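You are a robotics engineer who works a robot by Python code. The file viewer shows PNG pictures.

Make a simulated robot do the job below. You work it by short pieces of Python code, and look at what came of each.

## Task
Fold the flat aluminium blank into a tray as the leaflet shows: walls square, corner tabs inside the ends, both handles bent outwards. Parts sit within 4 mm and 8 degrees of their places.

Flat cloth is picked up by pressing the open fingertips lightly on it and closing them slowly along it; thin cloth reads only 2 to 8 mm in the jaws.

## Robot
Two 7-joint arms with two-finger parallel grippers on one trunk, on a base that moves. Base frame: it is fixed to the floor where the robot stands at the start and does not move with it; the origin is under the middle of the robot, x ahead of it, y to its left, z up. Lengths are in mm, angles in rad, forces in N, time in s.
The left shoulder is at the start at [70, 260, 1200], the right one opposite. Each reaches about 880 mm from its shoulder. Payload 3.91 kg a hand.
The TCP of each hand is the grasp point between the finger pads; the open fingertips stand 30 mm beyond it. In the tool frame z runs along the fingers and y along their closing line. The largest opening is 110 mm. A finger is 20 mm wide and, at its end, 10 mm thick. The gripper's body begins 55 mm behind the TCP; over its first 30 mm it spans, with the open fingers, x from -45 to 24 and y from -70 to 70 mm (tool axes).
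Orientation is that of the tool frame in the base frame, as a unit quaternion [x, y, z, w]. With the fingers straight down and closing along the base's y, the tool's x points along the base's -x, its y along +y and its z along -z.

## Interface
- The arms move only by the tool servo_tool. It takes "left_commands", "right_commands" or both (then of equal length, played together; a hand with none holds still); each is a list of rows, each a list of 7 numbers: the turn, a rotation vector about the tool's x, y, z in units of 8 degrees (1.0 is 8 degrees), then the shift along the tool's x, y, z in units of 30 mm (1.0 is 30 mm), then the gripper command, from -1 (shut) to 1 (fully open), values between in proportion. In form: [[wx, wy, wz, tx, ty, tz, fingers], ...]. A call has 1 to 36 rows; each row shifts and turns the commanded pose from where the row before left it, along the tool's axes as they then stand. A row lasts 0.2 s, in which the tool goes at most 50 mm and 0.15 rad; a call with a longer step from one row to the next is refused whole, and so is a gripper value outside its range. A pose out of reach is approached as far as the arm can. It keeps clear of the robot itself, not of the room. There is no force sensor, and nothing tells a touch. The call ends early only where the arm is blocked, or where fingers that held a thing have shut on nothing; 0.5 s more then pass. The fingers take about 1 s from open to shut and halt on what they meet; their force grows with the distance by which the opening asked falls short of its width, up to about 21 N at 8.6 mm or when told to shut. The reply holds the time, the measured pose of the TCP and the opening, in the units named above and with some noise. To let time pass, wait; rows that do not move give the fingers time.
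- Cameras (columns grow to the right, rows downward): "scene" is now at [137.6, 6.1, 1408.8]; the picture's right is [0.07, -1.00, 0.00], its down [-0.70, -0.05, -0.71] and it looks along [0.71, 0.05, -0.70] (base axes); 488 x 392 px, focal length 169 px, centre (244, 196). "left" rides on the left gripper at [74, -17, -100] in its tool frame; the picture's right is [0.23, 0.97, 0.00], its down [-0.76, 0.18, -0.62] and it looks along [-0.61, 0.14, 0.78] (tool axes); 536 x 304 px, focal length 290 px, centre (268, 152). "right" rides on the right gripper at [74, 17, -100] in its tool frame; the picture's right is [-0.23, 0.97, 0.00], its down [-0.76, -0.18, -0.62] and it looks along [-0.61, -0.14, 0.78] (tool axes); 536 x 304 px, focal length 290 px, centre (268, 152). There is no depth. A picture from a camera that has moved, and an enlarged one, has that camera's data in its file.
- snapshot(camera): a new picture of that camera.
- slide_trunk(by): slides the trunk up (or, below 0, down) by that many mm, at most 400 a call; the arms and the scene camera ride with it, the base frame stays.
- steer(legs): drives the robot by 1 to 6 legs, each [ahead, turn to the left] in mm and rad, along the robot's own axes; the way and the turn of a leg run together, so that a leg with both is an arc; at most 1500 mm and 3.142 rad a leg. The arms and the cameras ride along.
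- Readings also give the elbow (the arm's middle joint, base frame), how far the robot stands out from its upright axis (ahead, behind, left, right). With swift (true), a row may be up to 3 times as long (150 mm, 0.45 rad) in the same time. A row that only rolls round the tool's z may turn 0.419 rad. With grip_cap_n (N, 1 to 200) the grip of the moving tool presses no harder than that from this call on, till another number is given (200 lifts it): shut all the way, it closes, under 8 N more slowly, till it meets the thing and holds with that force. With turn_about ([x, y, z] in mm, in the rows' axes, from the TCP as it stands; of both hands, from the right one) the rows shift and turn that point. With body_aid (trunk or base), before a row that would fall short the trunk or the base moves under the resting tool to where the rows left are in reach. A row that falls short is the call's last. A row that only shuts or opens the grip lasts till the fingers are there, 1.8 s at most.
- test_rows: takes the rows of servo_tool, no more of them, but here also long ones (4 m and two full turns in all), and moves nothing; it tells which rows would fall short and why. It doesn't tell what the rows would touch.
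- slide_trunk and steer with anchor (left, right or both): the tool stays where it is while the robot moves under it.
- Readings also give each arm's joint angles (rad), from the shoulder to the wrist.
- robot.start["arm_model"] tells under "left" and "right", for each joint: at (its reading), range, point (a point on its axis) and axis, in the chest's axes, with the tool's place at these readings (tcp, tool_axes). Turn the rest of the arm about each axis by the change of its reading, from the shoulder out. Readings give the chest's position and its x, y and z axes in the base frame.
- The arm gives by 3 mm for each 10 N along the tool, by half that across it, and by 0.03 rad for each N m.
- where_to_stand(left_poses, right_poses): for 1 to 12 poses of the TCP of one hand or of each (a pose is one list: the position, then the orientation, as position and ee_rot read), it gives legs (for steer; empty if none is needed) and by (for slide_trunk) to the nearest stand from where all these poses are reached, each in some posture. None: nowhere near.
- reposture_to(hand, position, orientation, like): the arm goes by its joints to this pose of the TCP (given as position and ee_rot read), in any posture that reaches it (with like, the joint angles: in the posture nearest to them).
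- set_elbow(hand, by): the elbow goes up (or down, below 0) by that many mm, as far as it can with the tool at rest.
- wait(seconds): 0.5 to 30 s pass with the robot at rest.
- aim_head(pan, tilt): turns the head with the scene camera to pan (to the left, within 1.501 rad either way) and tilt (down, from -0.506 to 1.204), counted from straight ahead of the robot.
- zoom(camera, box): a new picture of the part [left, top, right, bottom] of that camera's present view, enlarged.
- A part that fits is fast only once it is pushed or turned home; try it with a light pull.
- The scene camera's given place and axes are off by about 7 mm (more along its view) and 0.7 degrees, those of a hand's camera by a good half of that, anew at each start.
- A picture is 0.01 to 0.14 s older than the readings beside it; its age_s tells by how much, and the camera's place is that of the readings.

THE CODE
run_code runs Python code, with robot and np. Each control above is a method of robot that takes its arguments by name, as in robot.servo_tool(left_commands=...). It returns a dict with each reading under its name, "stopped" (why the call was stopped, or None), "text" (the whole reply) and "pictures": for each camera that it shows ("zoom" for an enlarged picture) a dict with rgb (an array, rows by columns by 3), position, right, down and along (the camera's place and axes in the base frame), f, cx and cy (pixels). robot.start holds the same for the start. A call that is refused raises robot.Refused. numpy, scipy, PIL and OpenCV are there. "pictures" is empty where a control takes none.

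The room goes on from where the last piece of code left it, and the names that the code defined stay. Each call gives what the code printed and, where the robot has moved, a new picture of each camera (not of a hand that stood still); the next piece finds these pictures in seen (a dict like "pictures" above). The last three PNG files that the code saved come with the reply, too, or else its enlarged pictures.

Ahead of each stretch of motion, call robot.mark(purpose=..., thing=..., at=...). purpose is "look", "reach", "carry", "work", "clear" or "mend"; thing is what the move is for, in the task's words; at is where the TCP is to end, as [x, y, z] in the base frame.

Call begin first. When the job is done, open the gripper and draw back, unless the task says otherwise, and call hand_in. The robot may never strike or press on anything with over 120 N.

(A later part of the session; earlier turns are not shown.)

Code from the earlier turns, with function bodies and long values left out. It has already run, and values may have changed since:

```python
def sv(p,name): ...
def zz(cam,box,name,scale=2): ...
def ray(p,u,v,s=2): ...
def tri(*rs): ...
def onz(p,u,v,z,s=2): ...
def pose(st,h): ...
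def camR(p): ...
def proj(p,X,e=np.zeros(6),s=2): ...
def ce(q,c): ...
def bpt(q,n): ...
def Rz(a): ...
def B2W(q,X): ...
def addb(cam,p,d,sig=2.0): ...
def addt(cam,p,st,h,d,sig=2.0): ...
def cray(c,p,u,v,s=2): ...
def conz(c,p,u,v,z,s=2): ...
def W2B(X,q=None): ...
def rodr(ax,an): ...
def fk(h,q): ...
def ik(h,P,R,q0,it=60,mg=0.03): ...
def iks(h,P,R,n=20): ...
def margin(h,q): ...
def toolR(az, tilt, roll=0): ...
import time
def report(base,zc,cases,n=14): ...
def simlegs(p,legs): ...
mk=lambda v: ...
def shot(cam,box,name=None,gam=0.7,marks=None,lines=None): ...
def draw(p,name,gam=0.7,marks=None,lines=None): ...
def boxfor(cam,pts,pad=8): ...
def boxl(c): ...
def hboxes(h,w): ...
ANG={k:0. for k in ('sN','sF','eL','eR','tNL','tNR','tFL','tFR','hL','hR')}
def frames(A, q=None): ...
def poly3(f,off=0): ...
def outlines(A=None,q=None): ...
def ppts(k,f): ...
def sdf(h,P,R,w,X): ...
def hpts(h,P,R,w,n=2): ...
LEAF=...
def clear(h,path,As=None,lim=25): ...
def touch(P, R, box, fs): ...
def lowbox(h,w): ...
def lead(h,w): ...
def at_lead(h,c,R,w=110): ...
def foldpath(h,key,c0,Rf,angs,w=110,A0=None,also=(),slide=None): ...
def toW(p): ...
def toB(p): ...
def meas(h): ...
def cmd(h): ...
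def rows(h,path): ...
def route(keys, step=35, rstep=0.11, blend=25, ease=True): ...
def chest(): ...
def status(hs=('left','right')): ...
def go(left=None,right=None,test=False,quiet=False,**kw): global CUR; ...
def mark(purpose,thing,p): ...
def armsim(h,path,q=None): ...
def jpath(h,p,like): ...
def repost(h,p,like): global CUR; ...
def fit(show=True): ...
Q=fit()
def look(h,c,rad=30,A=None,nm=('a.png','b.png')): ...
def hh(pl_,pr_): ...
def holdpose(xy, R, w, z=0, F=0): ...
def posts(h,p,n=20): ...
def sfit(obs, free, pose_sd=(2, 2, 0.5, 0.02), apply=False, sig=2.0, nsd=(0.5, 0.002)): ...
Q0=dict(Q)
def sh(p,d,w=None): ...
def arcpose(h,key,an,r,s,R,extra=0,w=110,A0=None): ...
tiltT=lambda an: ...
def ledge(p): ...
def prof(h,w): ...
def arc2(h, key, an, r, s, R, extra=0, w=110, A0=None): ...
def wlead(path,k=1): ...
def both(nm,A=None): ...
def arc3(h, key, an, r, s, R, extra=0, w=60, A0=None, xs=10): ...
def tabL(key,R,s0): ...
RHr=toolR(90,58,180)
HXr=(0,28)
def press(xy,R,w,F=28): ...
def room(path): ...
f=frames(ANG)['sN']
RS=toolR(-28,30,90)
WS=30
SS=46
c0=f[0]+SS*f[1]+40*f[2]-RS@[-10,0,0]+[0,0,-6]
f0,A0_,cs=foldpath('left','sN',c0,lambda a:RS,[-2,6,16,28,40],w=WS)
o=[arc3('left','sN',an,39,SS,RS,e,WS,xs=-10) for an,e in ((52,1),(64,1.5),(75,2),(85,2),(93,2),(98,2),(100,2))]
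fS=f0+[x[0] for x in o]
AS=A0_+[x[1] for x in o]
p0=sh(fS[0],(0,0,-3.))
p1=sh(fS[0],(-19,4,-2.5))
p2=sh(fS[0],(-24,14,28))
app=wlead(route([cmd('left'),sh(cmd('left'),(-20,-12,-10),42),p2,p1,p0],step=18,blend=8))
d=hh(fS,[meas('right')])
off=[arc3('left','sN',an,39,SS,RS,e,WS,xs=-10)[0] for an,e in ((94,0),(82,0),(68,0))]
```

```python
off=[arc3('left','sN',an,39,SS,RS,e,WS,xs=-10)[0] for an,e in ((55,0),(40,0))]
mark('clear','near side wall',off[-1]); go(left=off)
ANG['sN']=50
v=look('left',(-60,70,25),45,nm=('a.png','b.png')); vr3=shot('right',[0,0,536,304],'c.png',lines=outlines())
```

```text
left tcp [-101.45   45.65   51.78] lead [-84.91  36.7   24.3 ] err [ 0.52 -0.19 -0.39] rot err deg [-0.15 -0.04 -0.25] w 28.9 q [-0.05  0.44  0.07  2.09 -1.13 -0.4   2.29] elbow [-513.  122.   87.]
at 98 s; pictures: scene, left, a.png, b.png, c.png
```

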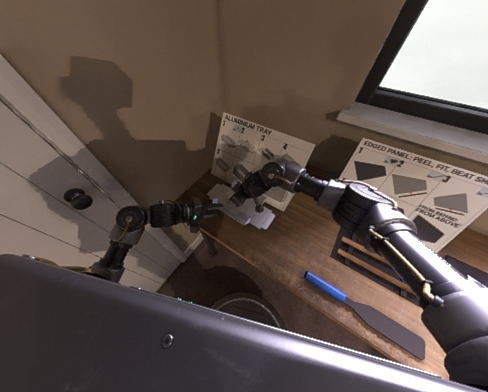

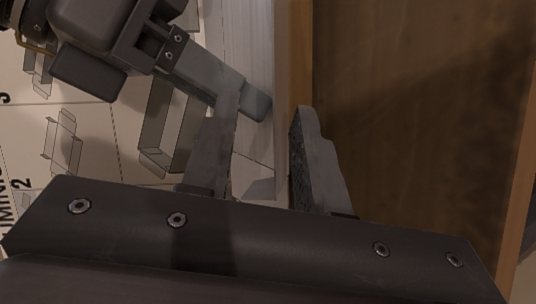

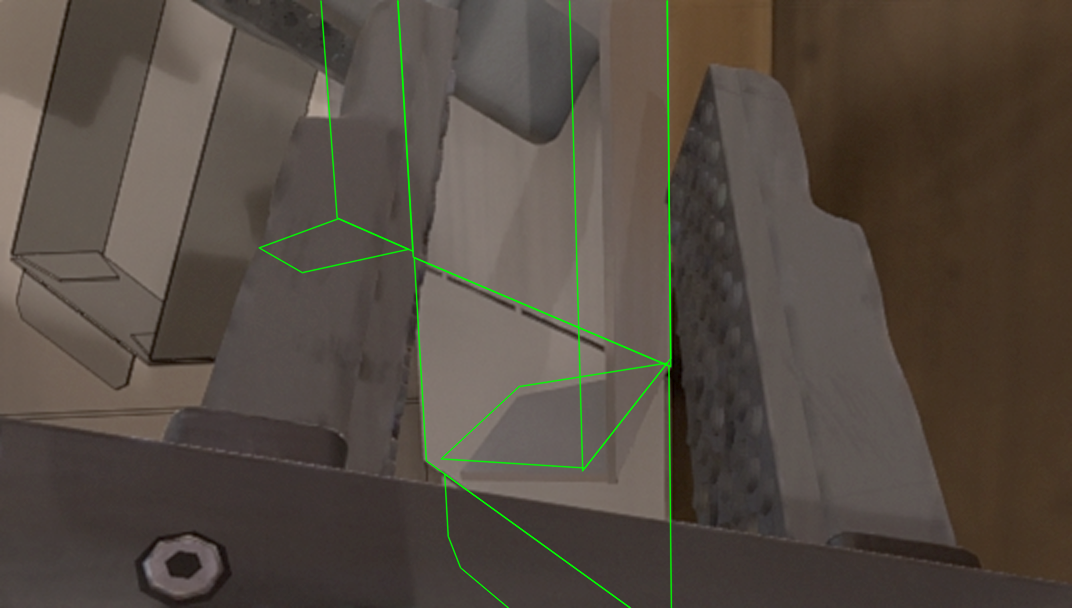

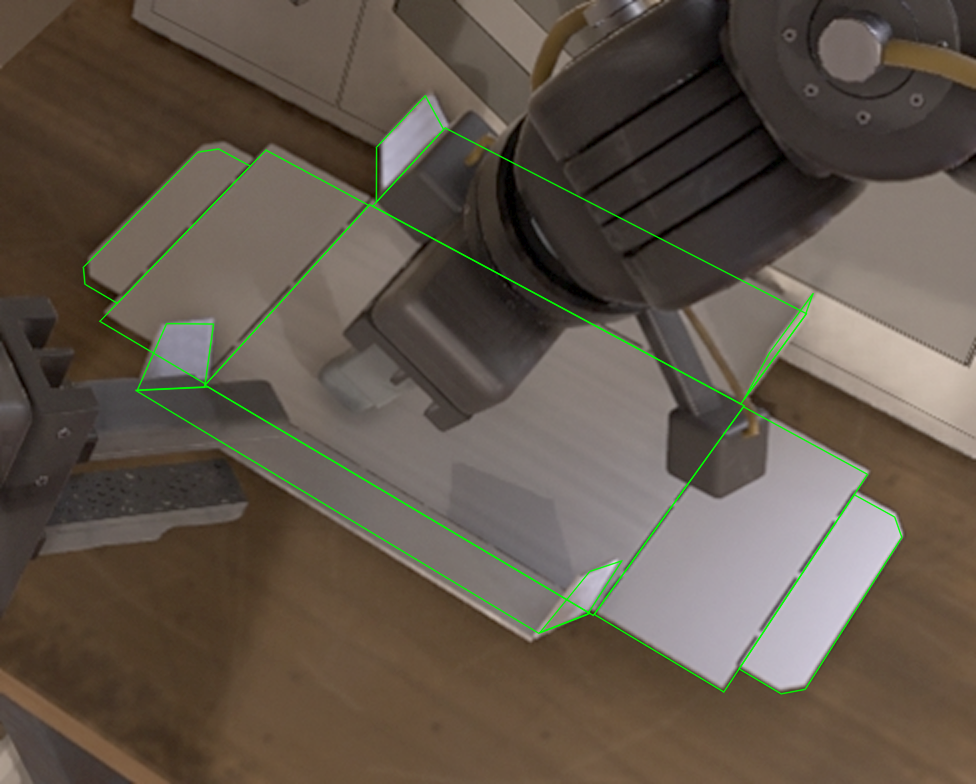

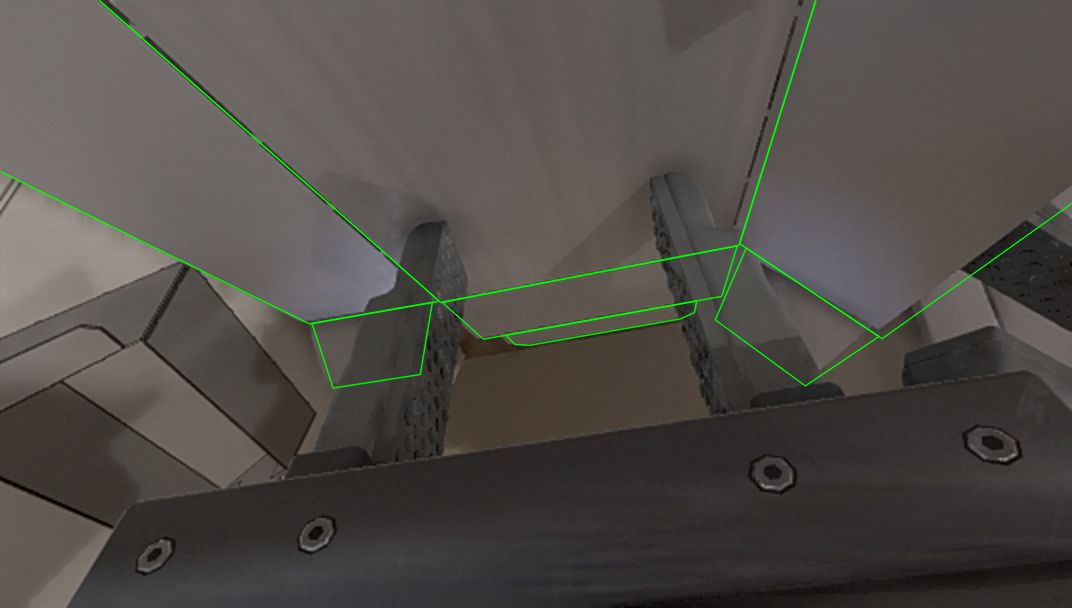

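```python
q_,A_=sfit([(v[0],'sN',2,(611,482)),(v[0],'tNL',2,(461,475)),(v[0],'tNL',3,(521,396)),(v[1],'sN',3,(531,639)),(v[1],'fl',0,(595,613)),(v[1],'eL',2,(271,144)),(v[1],'fl',2,(372,199)),(v[1],'eR',3,(725,687)),(v[1],'eR',2,(867,469)),(vr3,'sN',2,(878,328))],['sN','tNL','eL','eR'],nsd=(1.2,.003))
Q.update(q_); Q['cz']=Q0['cz']-0.3; ANG.update(A_); ANG.update(eL=0.,eR=0.)
o=[arc3('left','sN',an,39,SS,RS,e,WS,xs=-10) for an,e in ((50,.5),(64,1),(76,1.5),(86,1.8),(91,1.8))]
mark('work','hold the near side wall square',o[-1][0]); go(left=[x[0] for x in o])
CUR=robot.wait(seconds=5); status(('left',))
va=look('left',(-50,70,25),45,dict(ANG,sN=90),nm=(None,'a.png'))
off=[arc3('left','sN',an,39,SS,RS,e,WS,xs=-10)[0] for an,e in ((86,0),(78,0))]
go(left=off)
v=look('left',(-50,70,25),45,dict(ANG,sN=90),nm=('b.png','c.png'))
```

```text
shift [ 0.94  0.79 -0.15] yaw deg -0.45 {'sN': '45.4±0.5', 'tNL': '80.5±0.9', 'eL': '0.6±1.7', 'eR': '1.3±1.6'} res [ 0.4 -0.2 -0.4 -0.5 -0.1  0.7  0.7  0.2 -0.9 -0.8 -0.5  0.1  0.6  0.5 -0.9 -0.3  1.1  0.4  0.3  0.2]
left tcp [-71.65  45.72  66.18] lead [-55.32  37.02  38.29] err [-1.85 -0.12 -0.28] rot err deg [-0.11  0.18  0.22] w 29.7 q [ 0.06  0.43  0.02  2.05 -1.16 -0.44  2.35] elbow [-482.  126.   89.]
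left tcp [-72.12  44.47  67.68] lead [-55.79  35.76  39.79] err [-2.32 -1.38  1.22] rot err deg [-0.11  0.18  0.22] w 29.7 q [ 0.06  0.43  0.02  2.05 -1.16 -0.44  2.35] elbow [-481.  126.   91.]
left tcp [-80.83  45.06  65.78] lead [-64.34  36.31  38.08] err [-0.45 -0.79  0.25] rot err deg [-0.18  0.01  0.29] w 29.4 q [ 0.03  0.44  0.04  2.07 -1.15 -0.43  2.35] elbow [-491.  128.   92.]
at 105 s; pictures: scene, left, a.png, b.png, c.png
```

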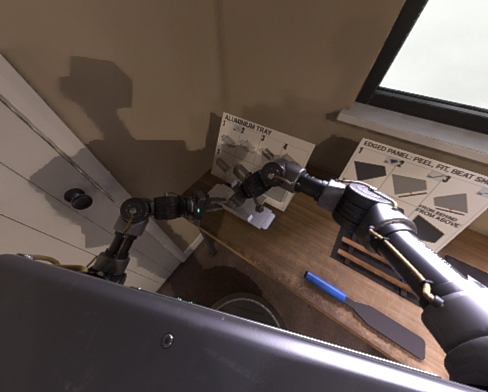

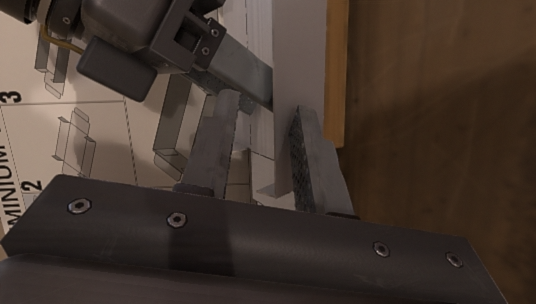

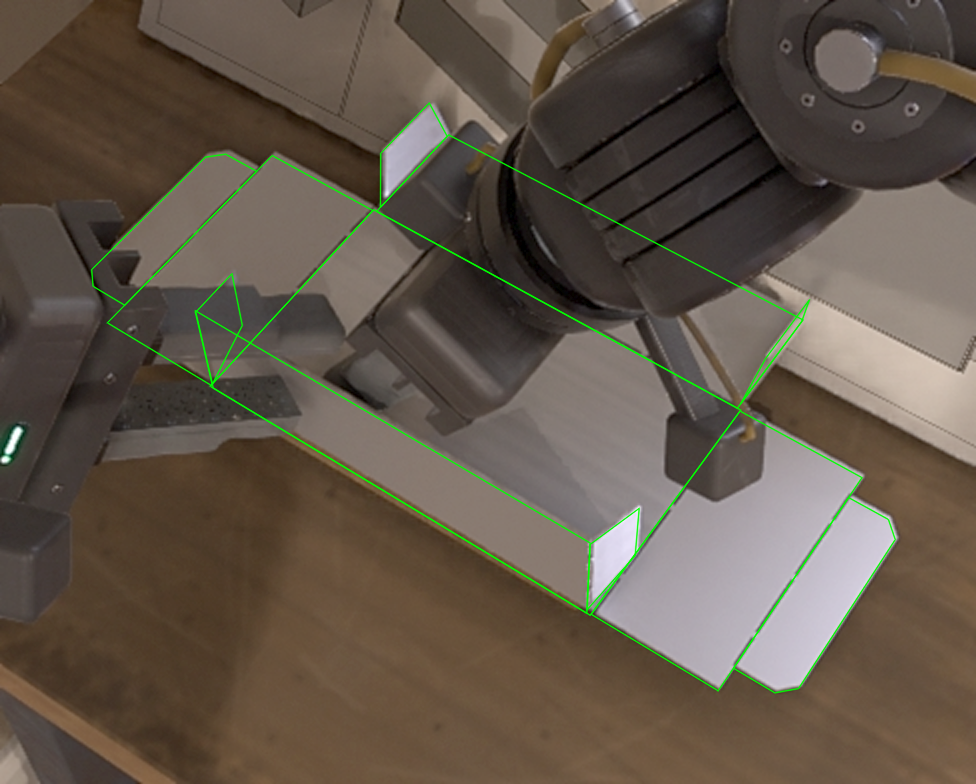

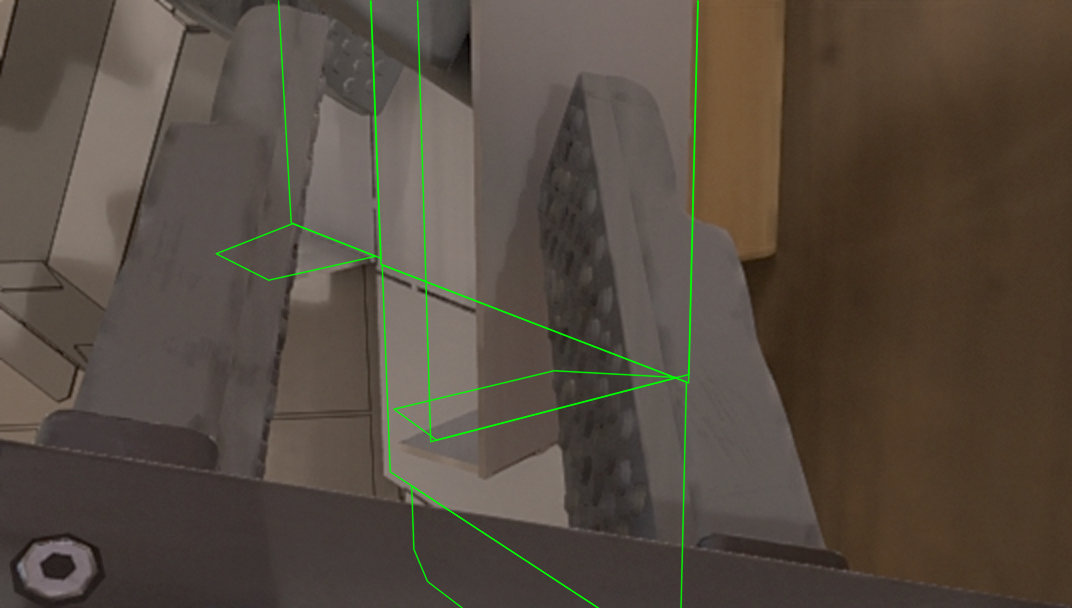

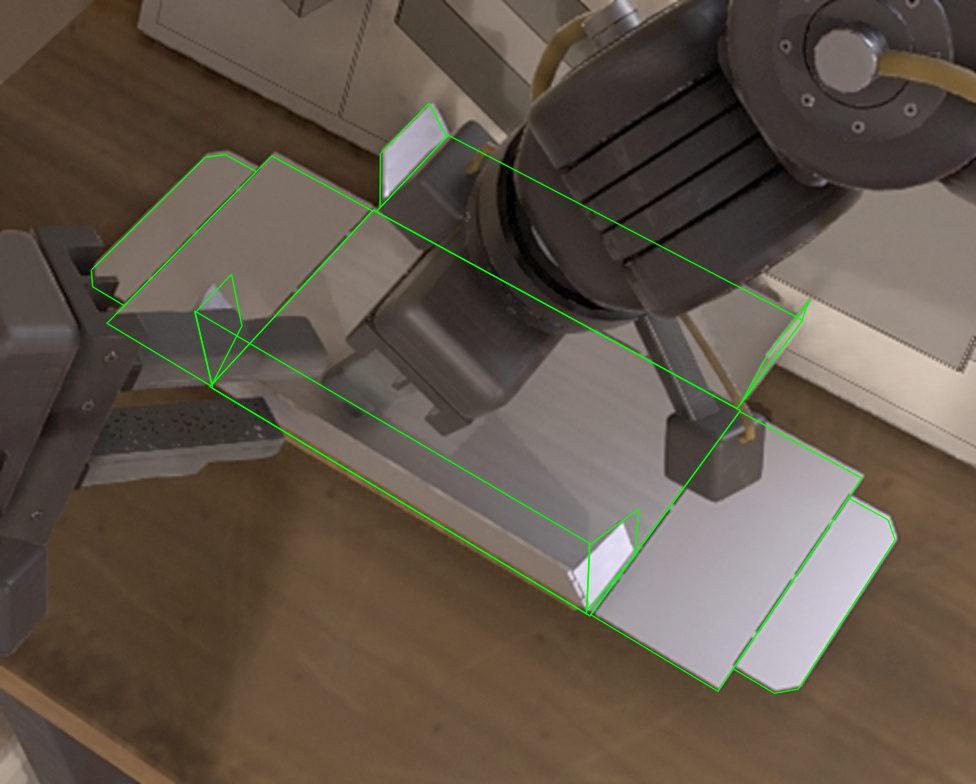

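```python
HX2=(23,12)
def sidearc(seq,s=SS,R=RS,w=WS):
    o=[arc3('left','sN',an,r,s,R,e,w,xs=-10) for an,r,e in seq]; return [x[0] for x in o],[x[1] for x in o],np.array([x[2] for x in o])
fS,AS,cs=sidearc([(55,39,.5),(72,39,1),(88,39,1.8),(100,39,2),(109,40,2.3),(116,41,2.5),(120,42,2.5),(135,45,2.5),(150,46,2.3),(165,45,2),(178,44,2)])
print(cs.T); H2=holdpose(HX2,RHr,0)
print(clear('left',fS,AS),hh(fS,[H2]),clear('right',[H2]*len(AS),AS))
mv=[holdpose(HXr,RHr,50,z=-.4,F=12),holdpose(HXr,RHr,50,z=3),holdpose((4,25),RHr,30,z=6),holdpose((11,20),RHr,12,z=7),holdpose((18,15),RHr,0,z=7),holdpose(HX2,RHr,0,z=6),holdpose(HX2,RHr,0,z=4.5)]+press(HX2,RHr,0,F=33)
go(right=mv,test=True); print(cmd('right')[0],holdpose(HXr,RHr,50,z=-.4,F=28)[0])
```

```text
[[46.   46.   46.   46.   46.   46.   47.41 47.41 48.63 48.63 48.63]
 [39.   39.   39.   39.   40.   41.   36.18 39.45 38.25 38.42 38.81]]
sN -2.0(tp@10), fl -1.2(tp@10), tNL 21.2(fp@10), eL 22.4(fp@10), table 24.6(@10) (np.float64(9.5), 'L:tm', 'R:fp', 10) fl 0.6(tp@0), sN 14.7(tp@10), sF 17.8(tm@0)
12 rows: every row is in reach
[ 0.53 20.62 23.34] [-0.   22.34 23.04]
at 105 s; pictures: scene
```

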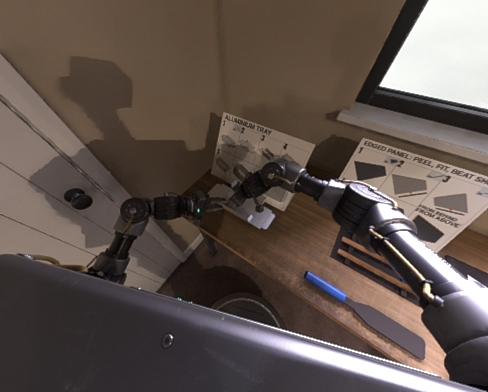

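```python
off,_,_=sidearc([(64,39,0),(50,39,0),(40,39,0)])
mark('clear','near side wall',off[-1]); go(left=off)
s_=shot('scene',[203,176,284,241],'a.png',lines=outlines())
mv[0]=sh(mv[0],(0.5,-1.5,0)); mv[1]=sh(mv[1],(0.5,-1.5,0))
mark('reach','far half of the floor, to hold it down',mv[-1]); go(right=mv)
mark('work','overbend the near side wall',fS[6]); go(left=fS[:7]); status(('right',))
s_=shot('scene',[203,176,284,241],'b.png',lines=outlines(AS[6])); vr=shot('right',[268,60,468,200],'c.png',lines=outlines(AS[6]))
```

```text
left tcp [-102.72   46.68   52.38] lead [-86.2   37.87  24.71] err [-0.74  0.84  0.21] rot err deg [-0.24 -0.09  0.17] w 29.4 q [-0.05  0.45  0.07  2.09 -1.12 -0.4   2.29] elbow [-516.  119.   90.]
right tcp [25.    6.31 29.58] lead [25.09 22.39  4.25] err [ 2.   -0.35  7.85] rot err deg [ 0.41 -0.04 -0.26] w 0.0 q [ 1.14 -0.01 -1.47  1.2  -0.9  -0.35  1.31] elbow [  24. -367.  274.]
left tcp [-53.8   46.19  63.78] lead [-37.54  37.56  35.77] err [-4.49  0.35  0.77] rot err deg [-0.03  0.24  0.24] w 29.9 q [ 0.11  0.41  0.    1.99 -1.16 -0.45  2.33] elbow [-461.  126.   86.]
right tcp [25.16  6.73 29.58] lead [25.43 22.78  4.24] err [2.16 0.07 7.85] rot err deg [ 0.35 -0.48 -0.22] w 0.0 q [ 1.14 -0.01 -1.48  1.2  -0.89 -0.35  1.31] elbow [  24. -367.  274.]
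at 111 s; pictures: scene, right, left, a.png, b.png, c.png
```

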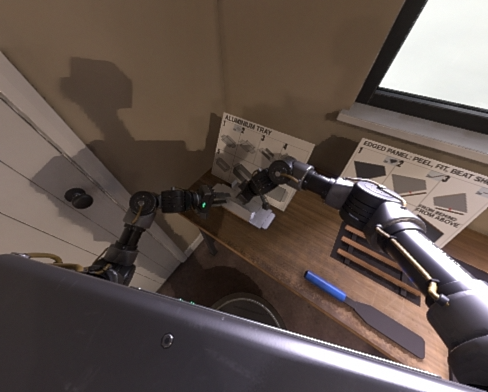

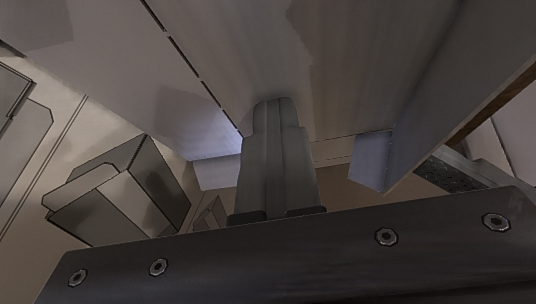

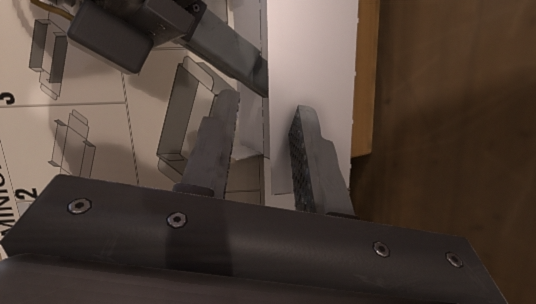

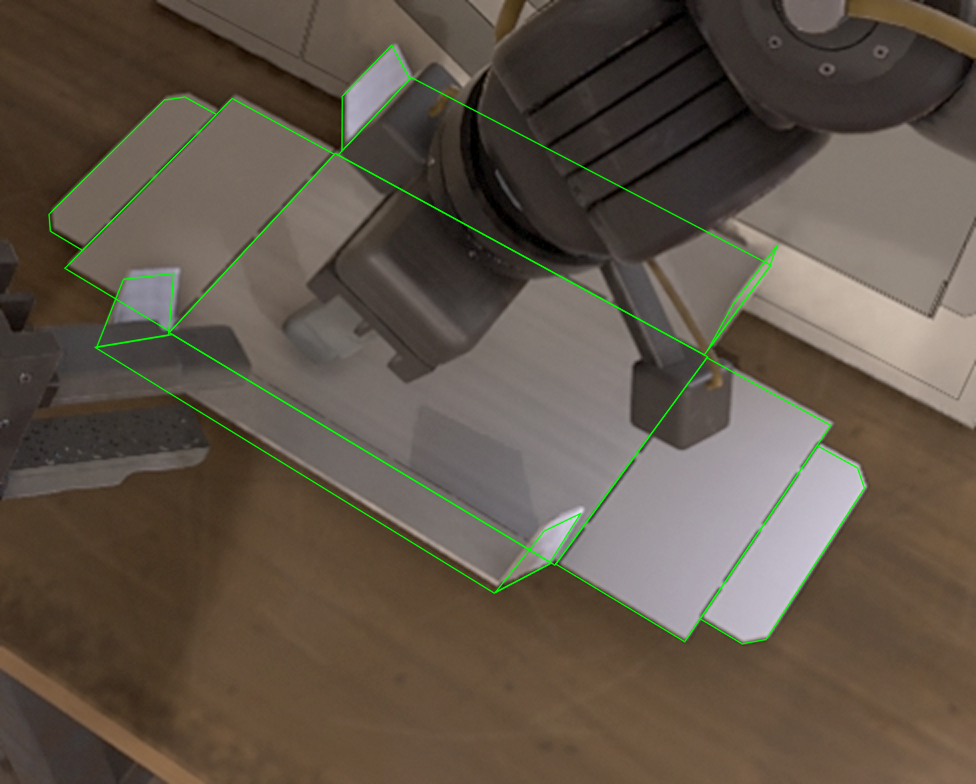

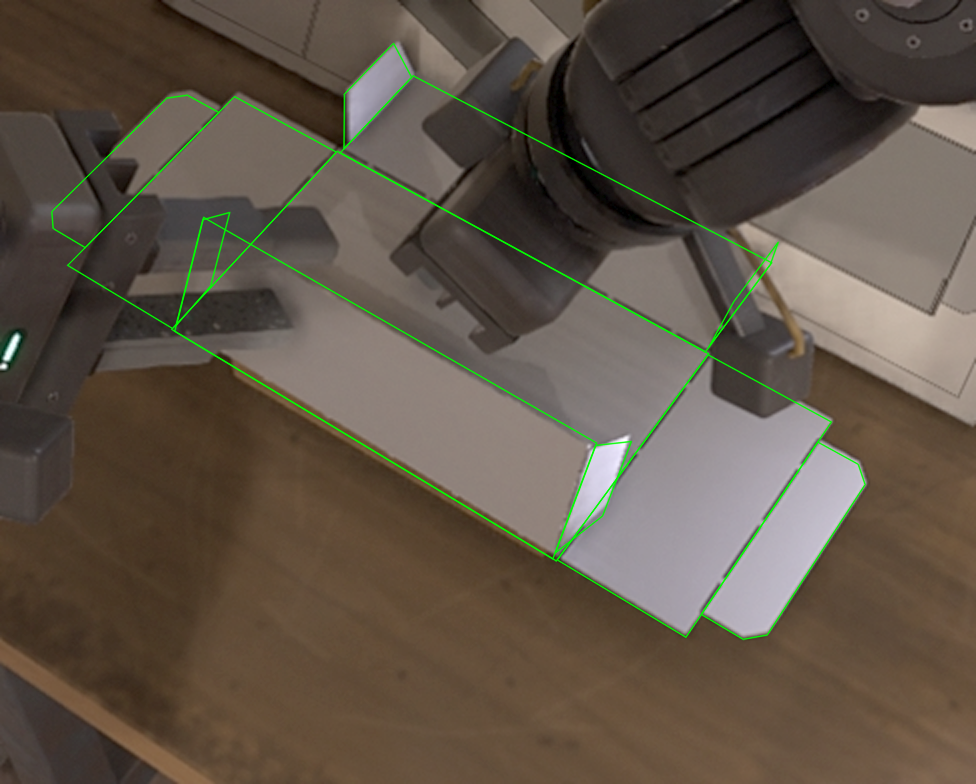

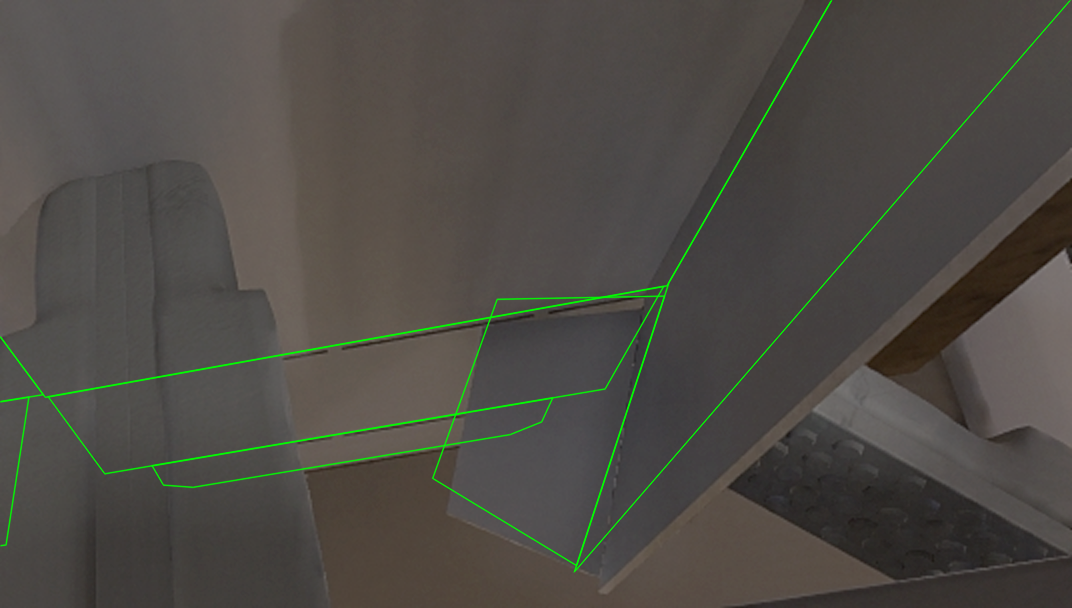

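```python
z1=shot('right',[325,110,415,200],'a.png',gam=.5); z2=shot('scene',[240,205,270,229],'b.png'); z3=shot('left',[250,130,380,215],'c.png',gam=.5)
q_,A_=sfit([(vr,'sN',2,(604,592)),(vr,'tNL',2,(447,513)),(vr,'fl',3,(644,298)),(s_,'sN',3,(588,445)),(s_,'tNR',2,(630,436)),(s_,'fl',0,(556,555)),(s_,'fl',2,(341,150)),(s_,'fl',1,(709,350)),(s_,'eR',3,(686,634)),(s_,'eR',2,(831,420)),(s_,'eL',2,(236,94))],['sN','tNL','tNR','eL','eR'],nsd=(1.2,.003))
F=frames(A_); print(poly3(F['tNL']),poly3(F['tNR']))
```

```text
shift [ 2.19  2.11 -0.04] yaw deg -0.04 {'sN': '111.4±0.5', 'tNL': '87.7±4.2', 'tNR': '77.7±1.9', 'eL': '-0.4±1.7', 'eR': '-2.5±1.5'} res [-0.4  0.4 -0.   0.1  0.5 -0.6 -0.4  0.8 -0.5  0.6  0.8  0.1 -0.9 -1.1  0.3 -0.5  0.  -0.1  0.   0.1  0.5 -0.1]
[[-49.85  82.96   1.83]
 [-33.18  82.96  44.29]
 [-13.14  83.91  29.36]
 [-24.92  83.91  -0.67]] [[-49.85 -82.96   1.83]
 [-33.18 -82.96  44.29]
 [-13.63 -88.09  29.55]
 [-25.42 -88.09  -0.47]]
at 111 s; pictures: a.png, b.png, c.png
```

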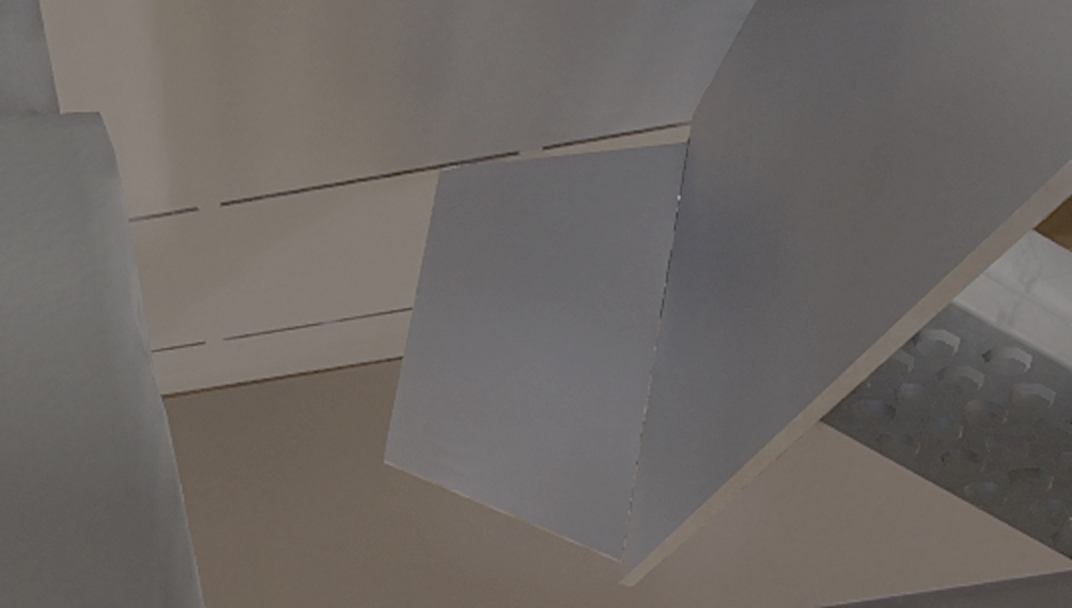

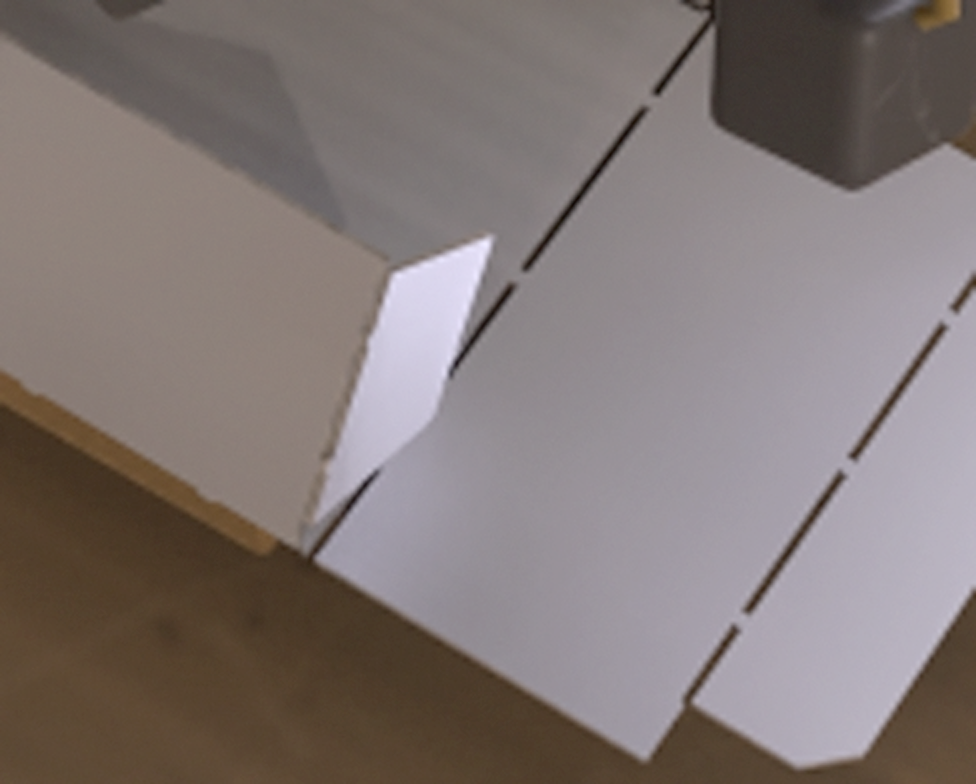

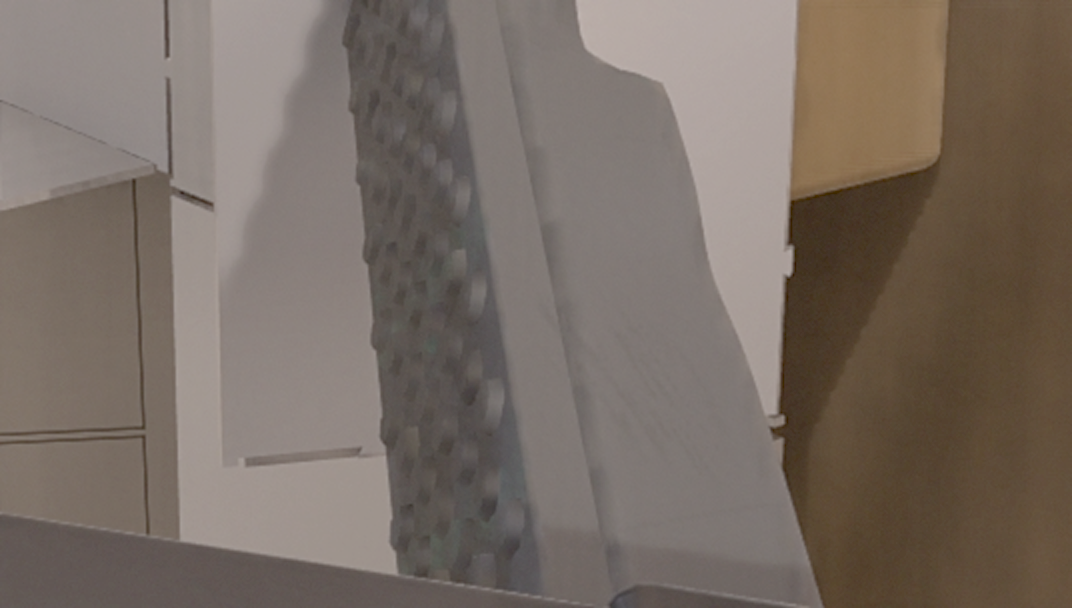

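```python
c0=cmd('left'); go(left=[sh(c0,(1.2,0,-1)),sh(c0,(2.4,0,-2))]); status(('right',))
z1=shot('right',[325,110,415,200],'a.png',gam=.5); z2=shot('scene',[240,205,270,229],'b.png')
```

```text
left tcp [-53.72  46.4   64.98] lead [-37.36  37.71  37.18] err [-6.81  0.55  3.97] rot err deg [0.05 0.22 0.11] w 29.4 q [ 0.11  0.41  0.    1.98 -1.16 -0.45  2.33] elbow [-463.  126.   86.]
right tcp [23.28  5.52 30.28] lead [23.65 21.65  4.99] err [ 0.28 -1.14  8.55] rot err deg [ 0.51 -0.58 -0.41] w 0.0 q [ 1.14 -0.01 -1.48  1.2  -0.89 -0.36  1.3 ] elbow [  24. -367.  274.]
at 111 s; pictures: scene, a.png, b.png
```

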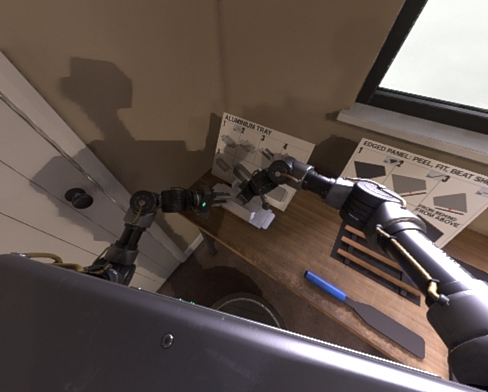

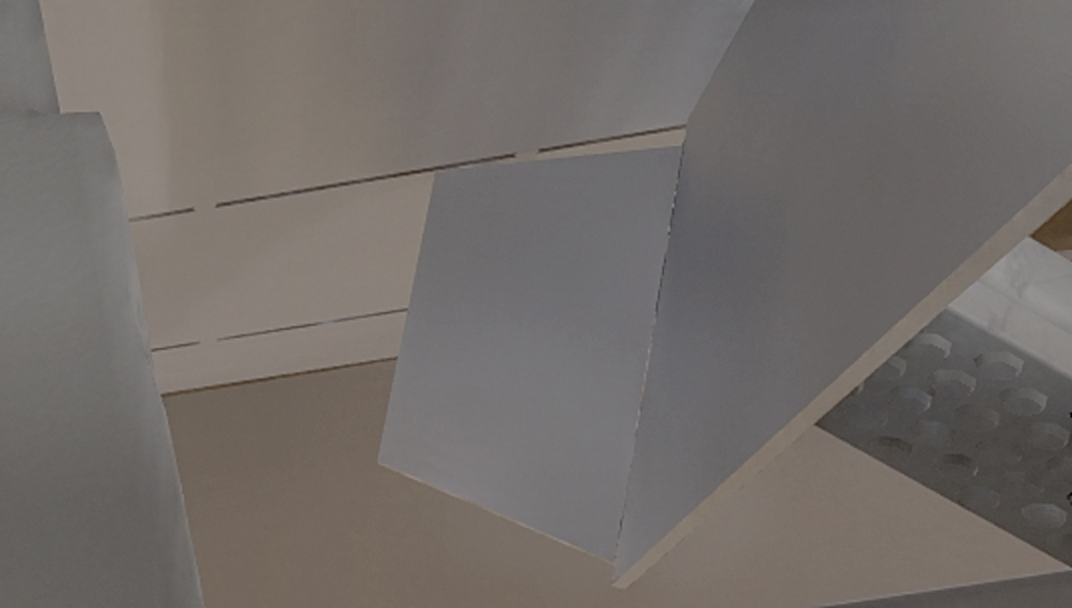

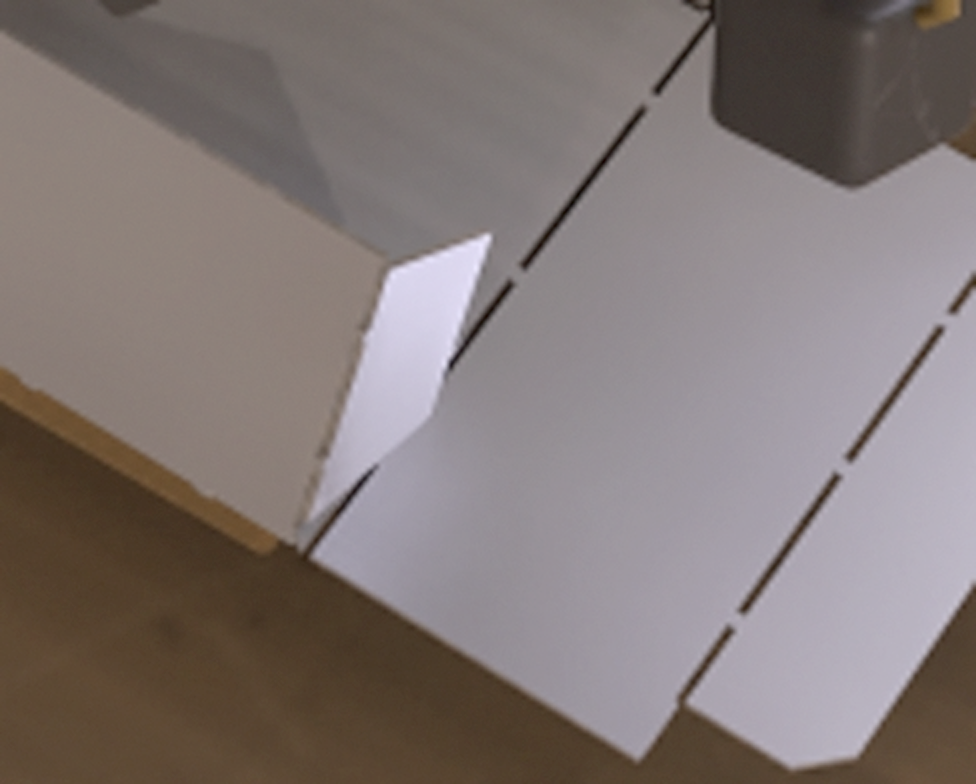

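```python
go(left=[sh(c0,(-0.8,0,.6))])
CUR=robot.wait(seconds=25); status(('left',))
off,_,_=sidearc([(105,39,1),(88,39,0),(70,39,0),(55,39,0),(45,39,0)])
mark('clear','near side wall',off[-1]); go(left=off)
s_=shot('scene',[203,176,284,241],'a.png',lines=outlines(dict(ANG,sN=55))); vr=shot('right',[300,60,536,210],'b.png',lines=outlines(dict(ANG,sN=55)))
```

```text
left tcp [-53.62  46.41  65.28] lead [-37.38  37.72  37.33] err [-3.51  0.56  1.67] rot err deg [-0.04  0.35  0.15] w 29.7 q [ 0.11  0.41  0.    1.99 -1.16 -0.46  2.33] elbow [-464.  124.   89.]
left tcp [-51.61  49.34  64.98] lead [-35.22  40.7   37.16] err [-1.51  3.49  1.37] rot err deg [0.03 0.15 0.29] w 29.5 q [ 0.11  0.41  0.    1.99 -1.16 -0.46  2.33] elbow [-466.  125.   88.]
left tcp [-100.39   45.62   55.58] lead [-84.01  36.91  27.83] err [-0.69 -0.23  0.87] rot err deg [ 0.16  0.16 -0.11] w 29.3 q [-0.04  0.45  0.07  2.09 -1.14 -0.41  2.31] elbow [-516.  125.   88.]
at 138 s; pictures: scene, left, a.png, b.png
```

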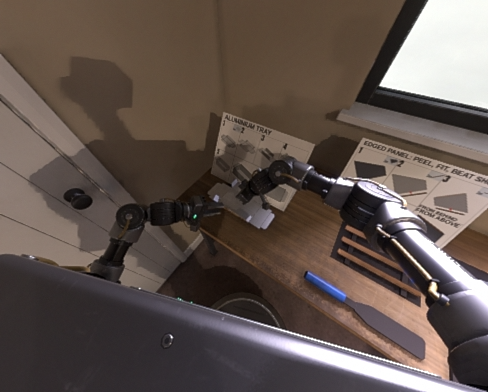

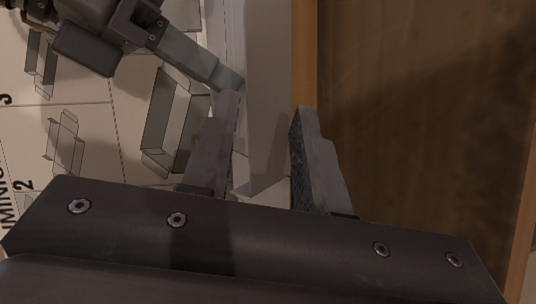

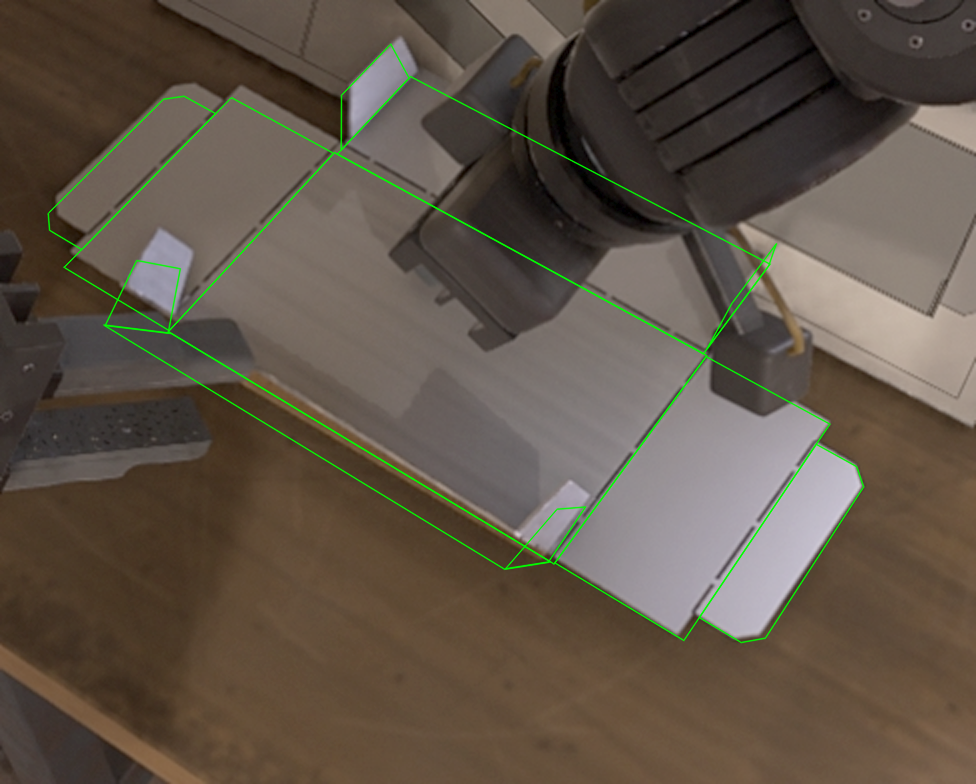

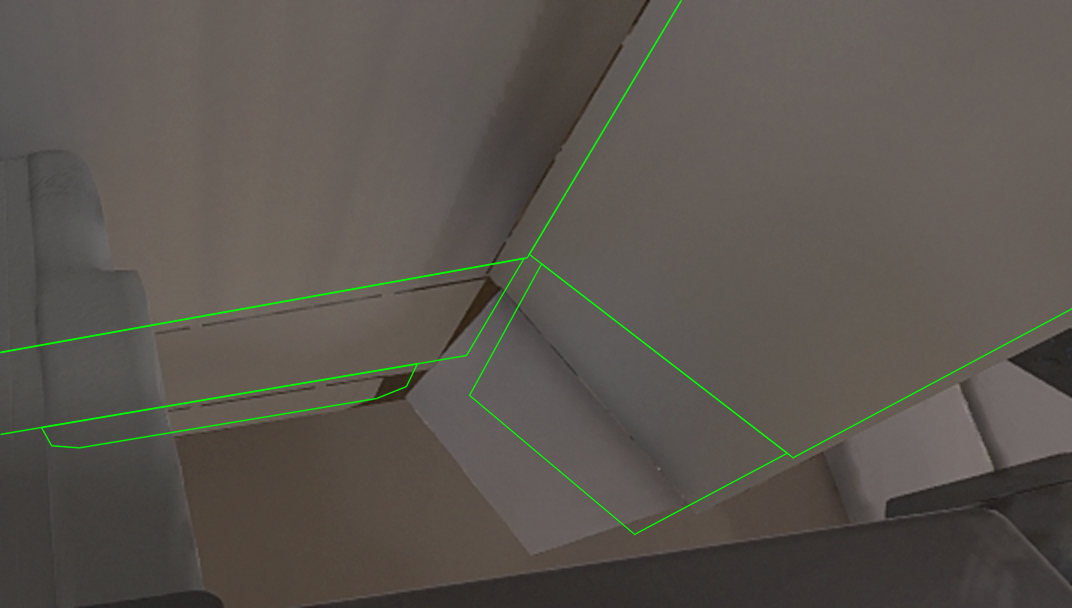

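```python
q_,A_=sfit([(vr,'sN',2,(696,510)),(vr,'tNL',2,(531,554)),(vr,'tNL',3,(405,398)),(vr,'fl',3,(487,275)),(s_,'sN',3,(514,535)),(s_,'tNR',2,(571,481)),(s_,'tNR',3,(589,496)),(s_,'tNL',2,(161,228)),(s_,'tNL',3,(193,252)),(s_,'fl',0,(552,556)),(s_,'fl',2,(343,144)),(s_,'eR',3,(679,634)),(s_,'eR',2,(827,421)),(s_,'eL',2,(240,86)),(s_,'eL',3,(72,251))],['sN','tNL','tNR','eL','eR'],pose_sd=(4,4,.3,.04),nsd=(1.2,.003))
t0=time.time(); CUR=robot.wait(seconds=8); print(time.time()-t0)
s_=shot('scene',[203,176,284,241],'a.png',lines=outlines(A_,q_)); vr=shot('right',[300,60,536,210],'b.png',gam=.5)
```

```text
shift [ 3.83  2.57 -0.01] yaw deg -1.19 {'sN': '65.8±0.4', 'tNL': '80.6±1.5', 'tNR': '78.9±1.4', 'eL': '0.7±1.3', 'eR': '-0.1±1.5'} res [ 0.4 -0.3 -0.1  0.5 -0.5 -0.7  0.3  0.4  0.1 -0.8 -0.4 -0.   0.4  0.1 -1.   0.6  0.3  0.7 -0.6 -0.4 -0.2 -0.5 -0.3 -0.   1.3  0.3  0.7 -0.1 -0.4  0.1]
5.877291440963745
at 146 s; pictures: scene, a.png, b.png
```

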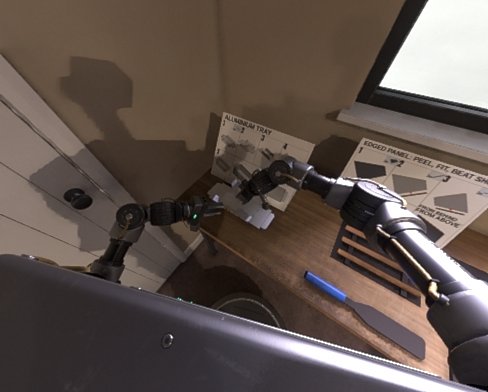

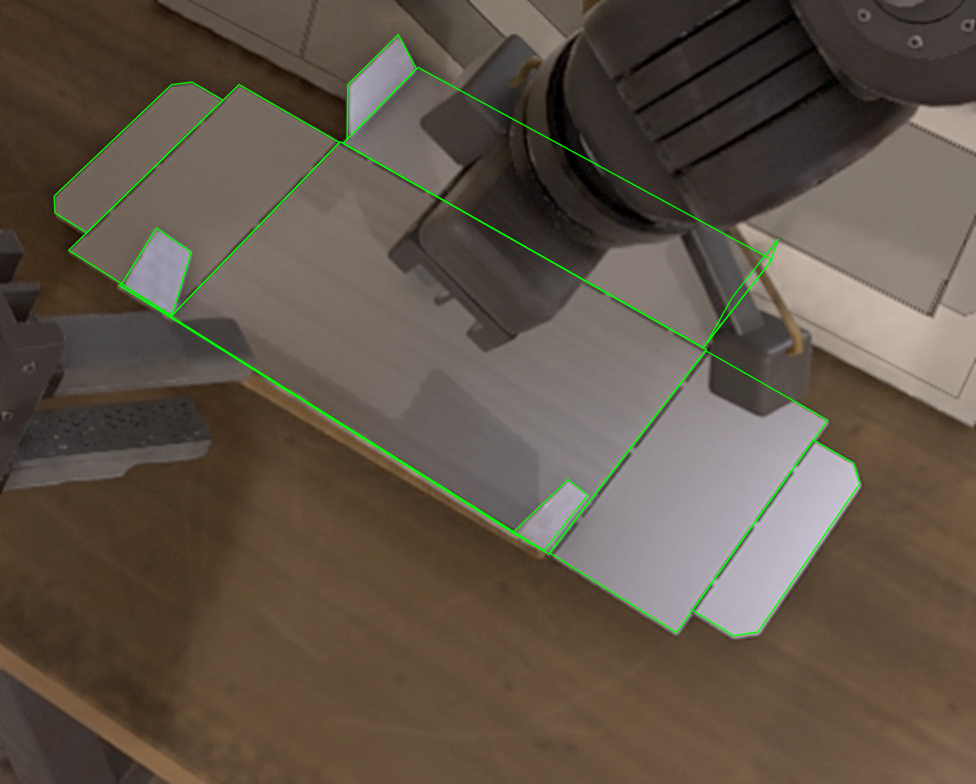

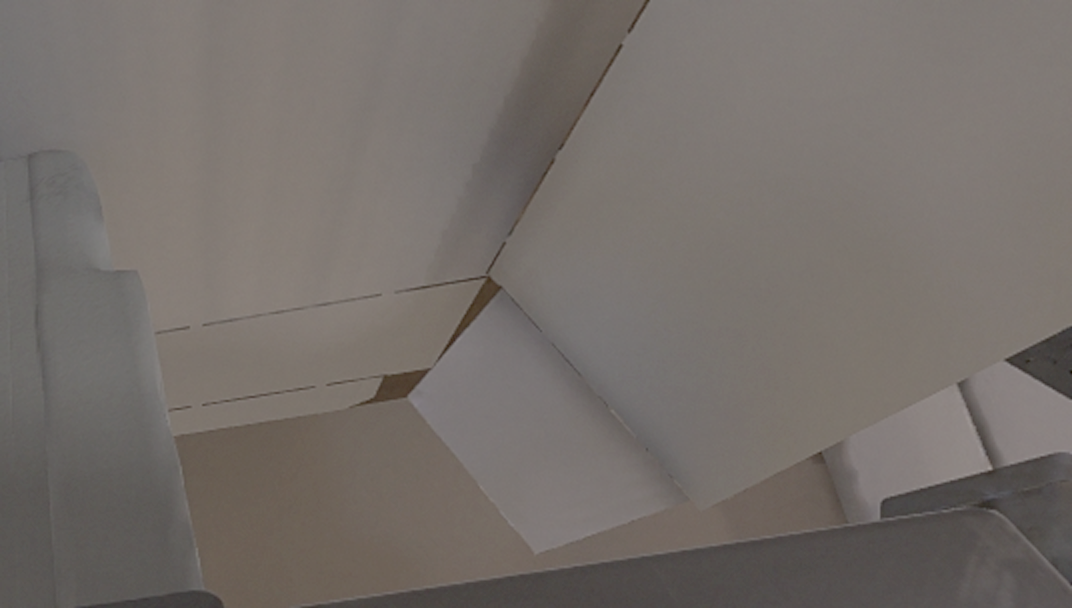

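```python
Q.update(q_); Q['cz']=Q0['cz']-0.3; ANG.update(A_); ANG.update(eL=0.,eR=0.,sN=65.)
LEAF0=LEAF.copy()
def upleaf():
    global LEAF
    LEAF=W2B(B2W(Q0,LEAF0))
upleaf(); print('total shift',W2B([Q['cx'],Q['cy'],Q['cz']],Q0),np.degrees(Q['yaw']-Q0['yaw']))
fS,AS,_=sidearc([(60,41,0),(76,41,.7),(92,41,1.3),(102,41,1.8),(107,41,2)],s=40)
cr=cmd('right'); mark('work','hold the near side wall overbent until it sets',fS[-1])
go(left=fS,right=[sh(cr,(-1.0*t,0,0)) for t in (0,.3,.6,.9,1)])
va=shot('right',[300,60,536,210],'a.png',gam=.5)
CUR=robot.wait(seconds=30); status()
vb=shot('right',[300,60,536,210],'b.png',gam=.5)
off,_,_=sidearc([(100,41,0),(84,41,0),(70,41,0),(62,41,0)],s=40)
mark('clear','near side wall',off[-1]); go(left=off)
vr=shot('right',[300,60,536,210],'c.png',gam=.5)
```

```text
total shift [ 3.56  3.97 -0.3 ] -1.771185521359274
left tcp [-58.06  41.16  66.88] lead [-41.84  32.66  38.84] err [0.29 1.31 0.62] rot err deg [0.32 0.33 0.16] w 29.8 q [ 0.12  0.43 -0.01  2.   -1.16 -0.44  2.34] elbow [-469.  120.   91.]
right tcp [22.58  4.36 30.48] lead [22.59 20.64  5.28] err [ 4.5  -0.12  8.75] rot err deg [ 0.86 -0.57 -0.34] w 0.0 q [ 1.14 -0.01 -1.47  1.21 -0.89 -0.36  1.3 ] elbow [  27. -375.  275.]
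left tcp [-58.21  41.54  66.88] lead [-42.01  33.06  38.79] err [0.14 1.7  0.62] rot err deg [0.32 0.33 0.16] w 29.9 q [ 0.12  0.43 -0.01  2.   -1.16 -0.45  2.34] elbow [-469.  120.   91.]
right tcp [21.71  5.66 29.68] lead [21.64 21.93  4.48] err [3.63 1.18 7.95] rot err deg [ 0.85 -0.41 -0.29] w 0.0 q [ 1.14 -0.01 -1.47  1.21 -0.89 -0.36  1.3 ] elbow [  28. -373.  274.]
left tcp [-91.15  40.61  63.38] lead [-74.64  31.91  35.76] err [ 0.31  0.77 -0.07] rot err deg [ 0.2  -0.01 -0.04] w 29.1 q [ 0.02  0.46  0.03  2.07 -1.15 -0.41  2.34] elbow [-502.  118.   89.]
at 179 s; pictures: scene, left, a.png, b.png, c.png
```

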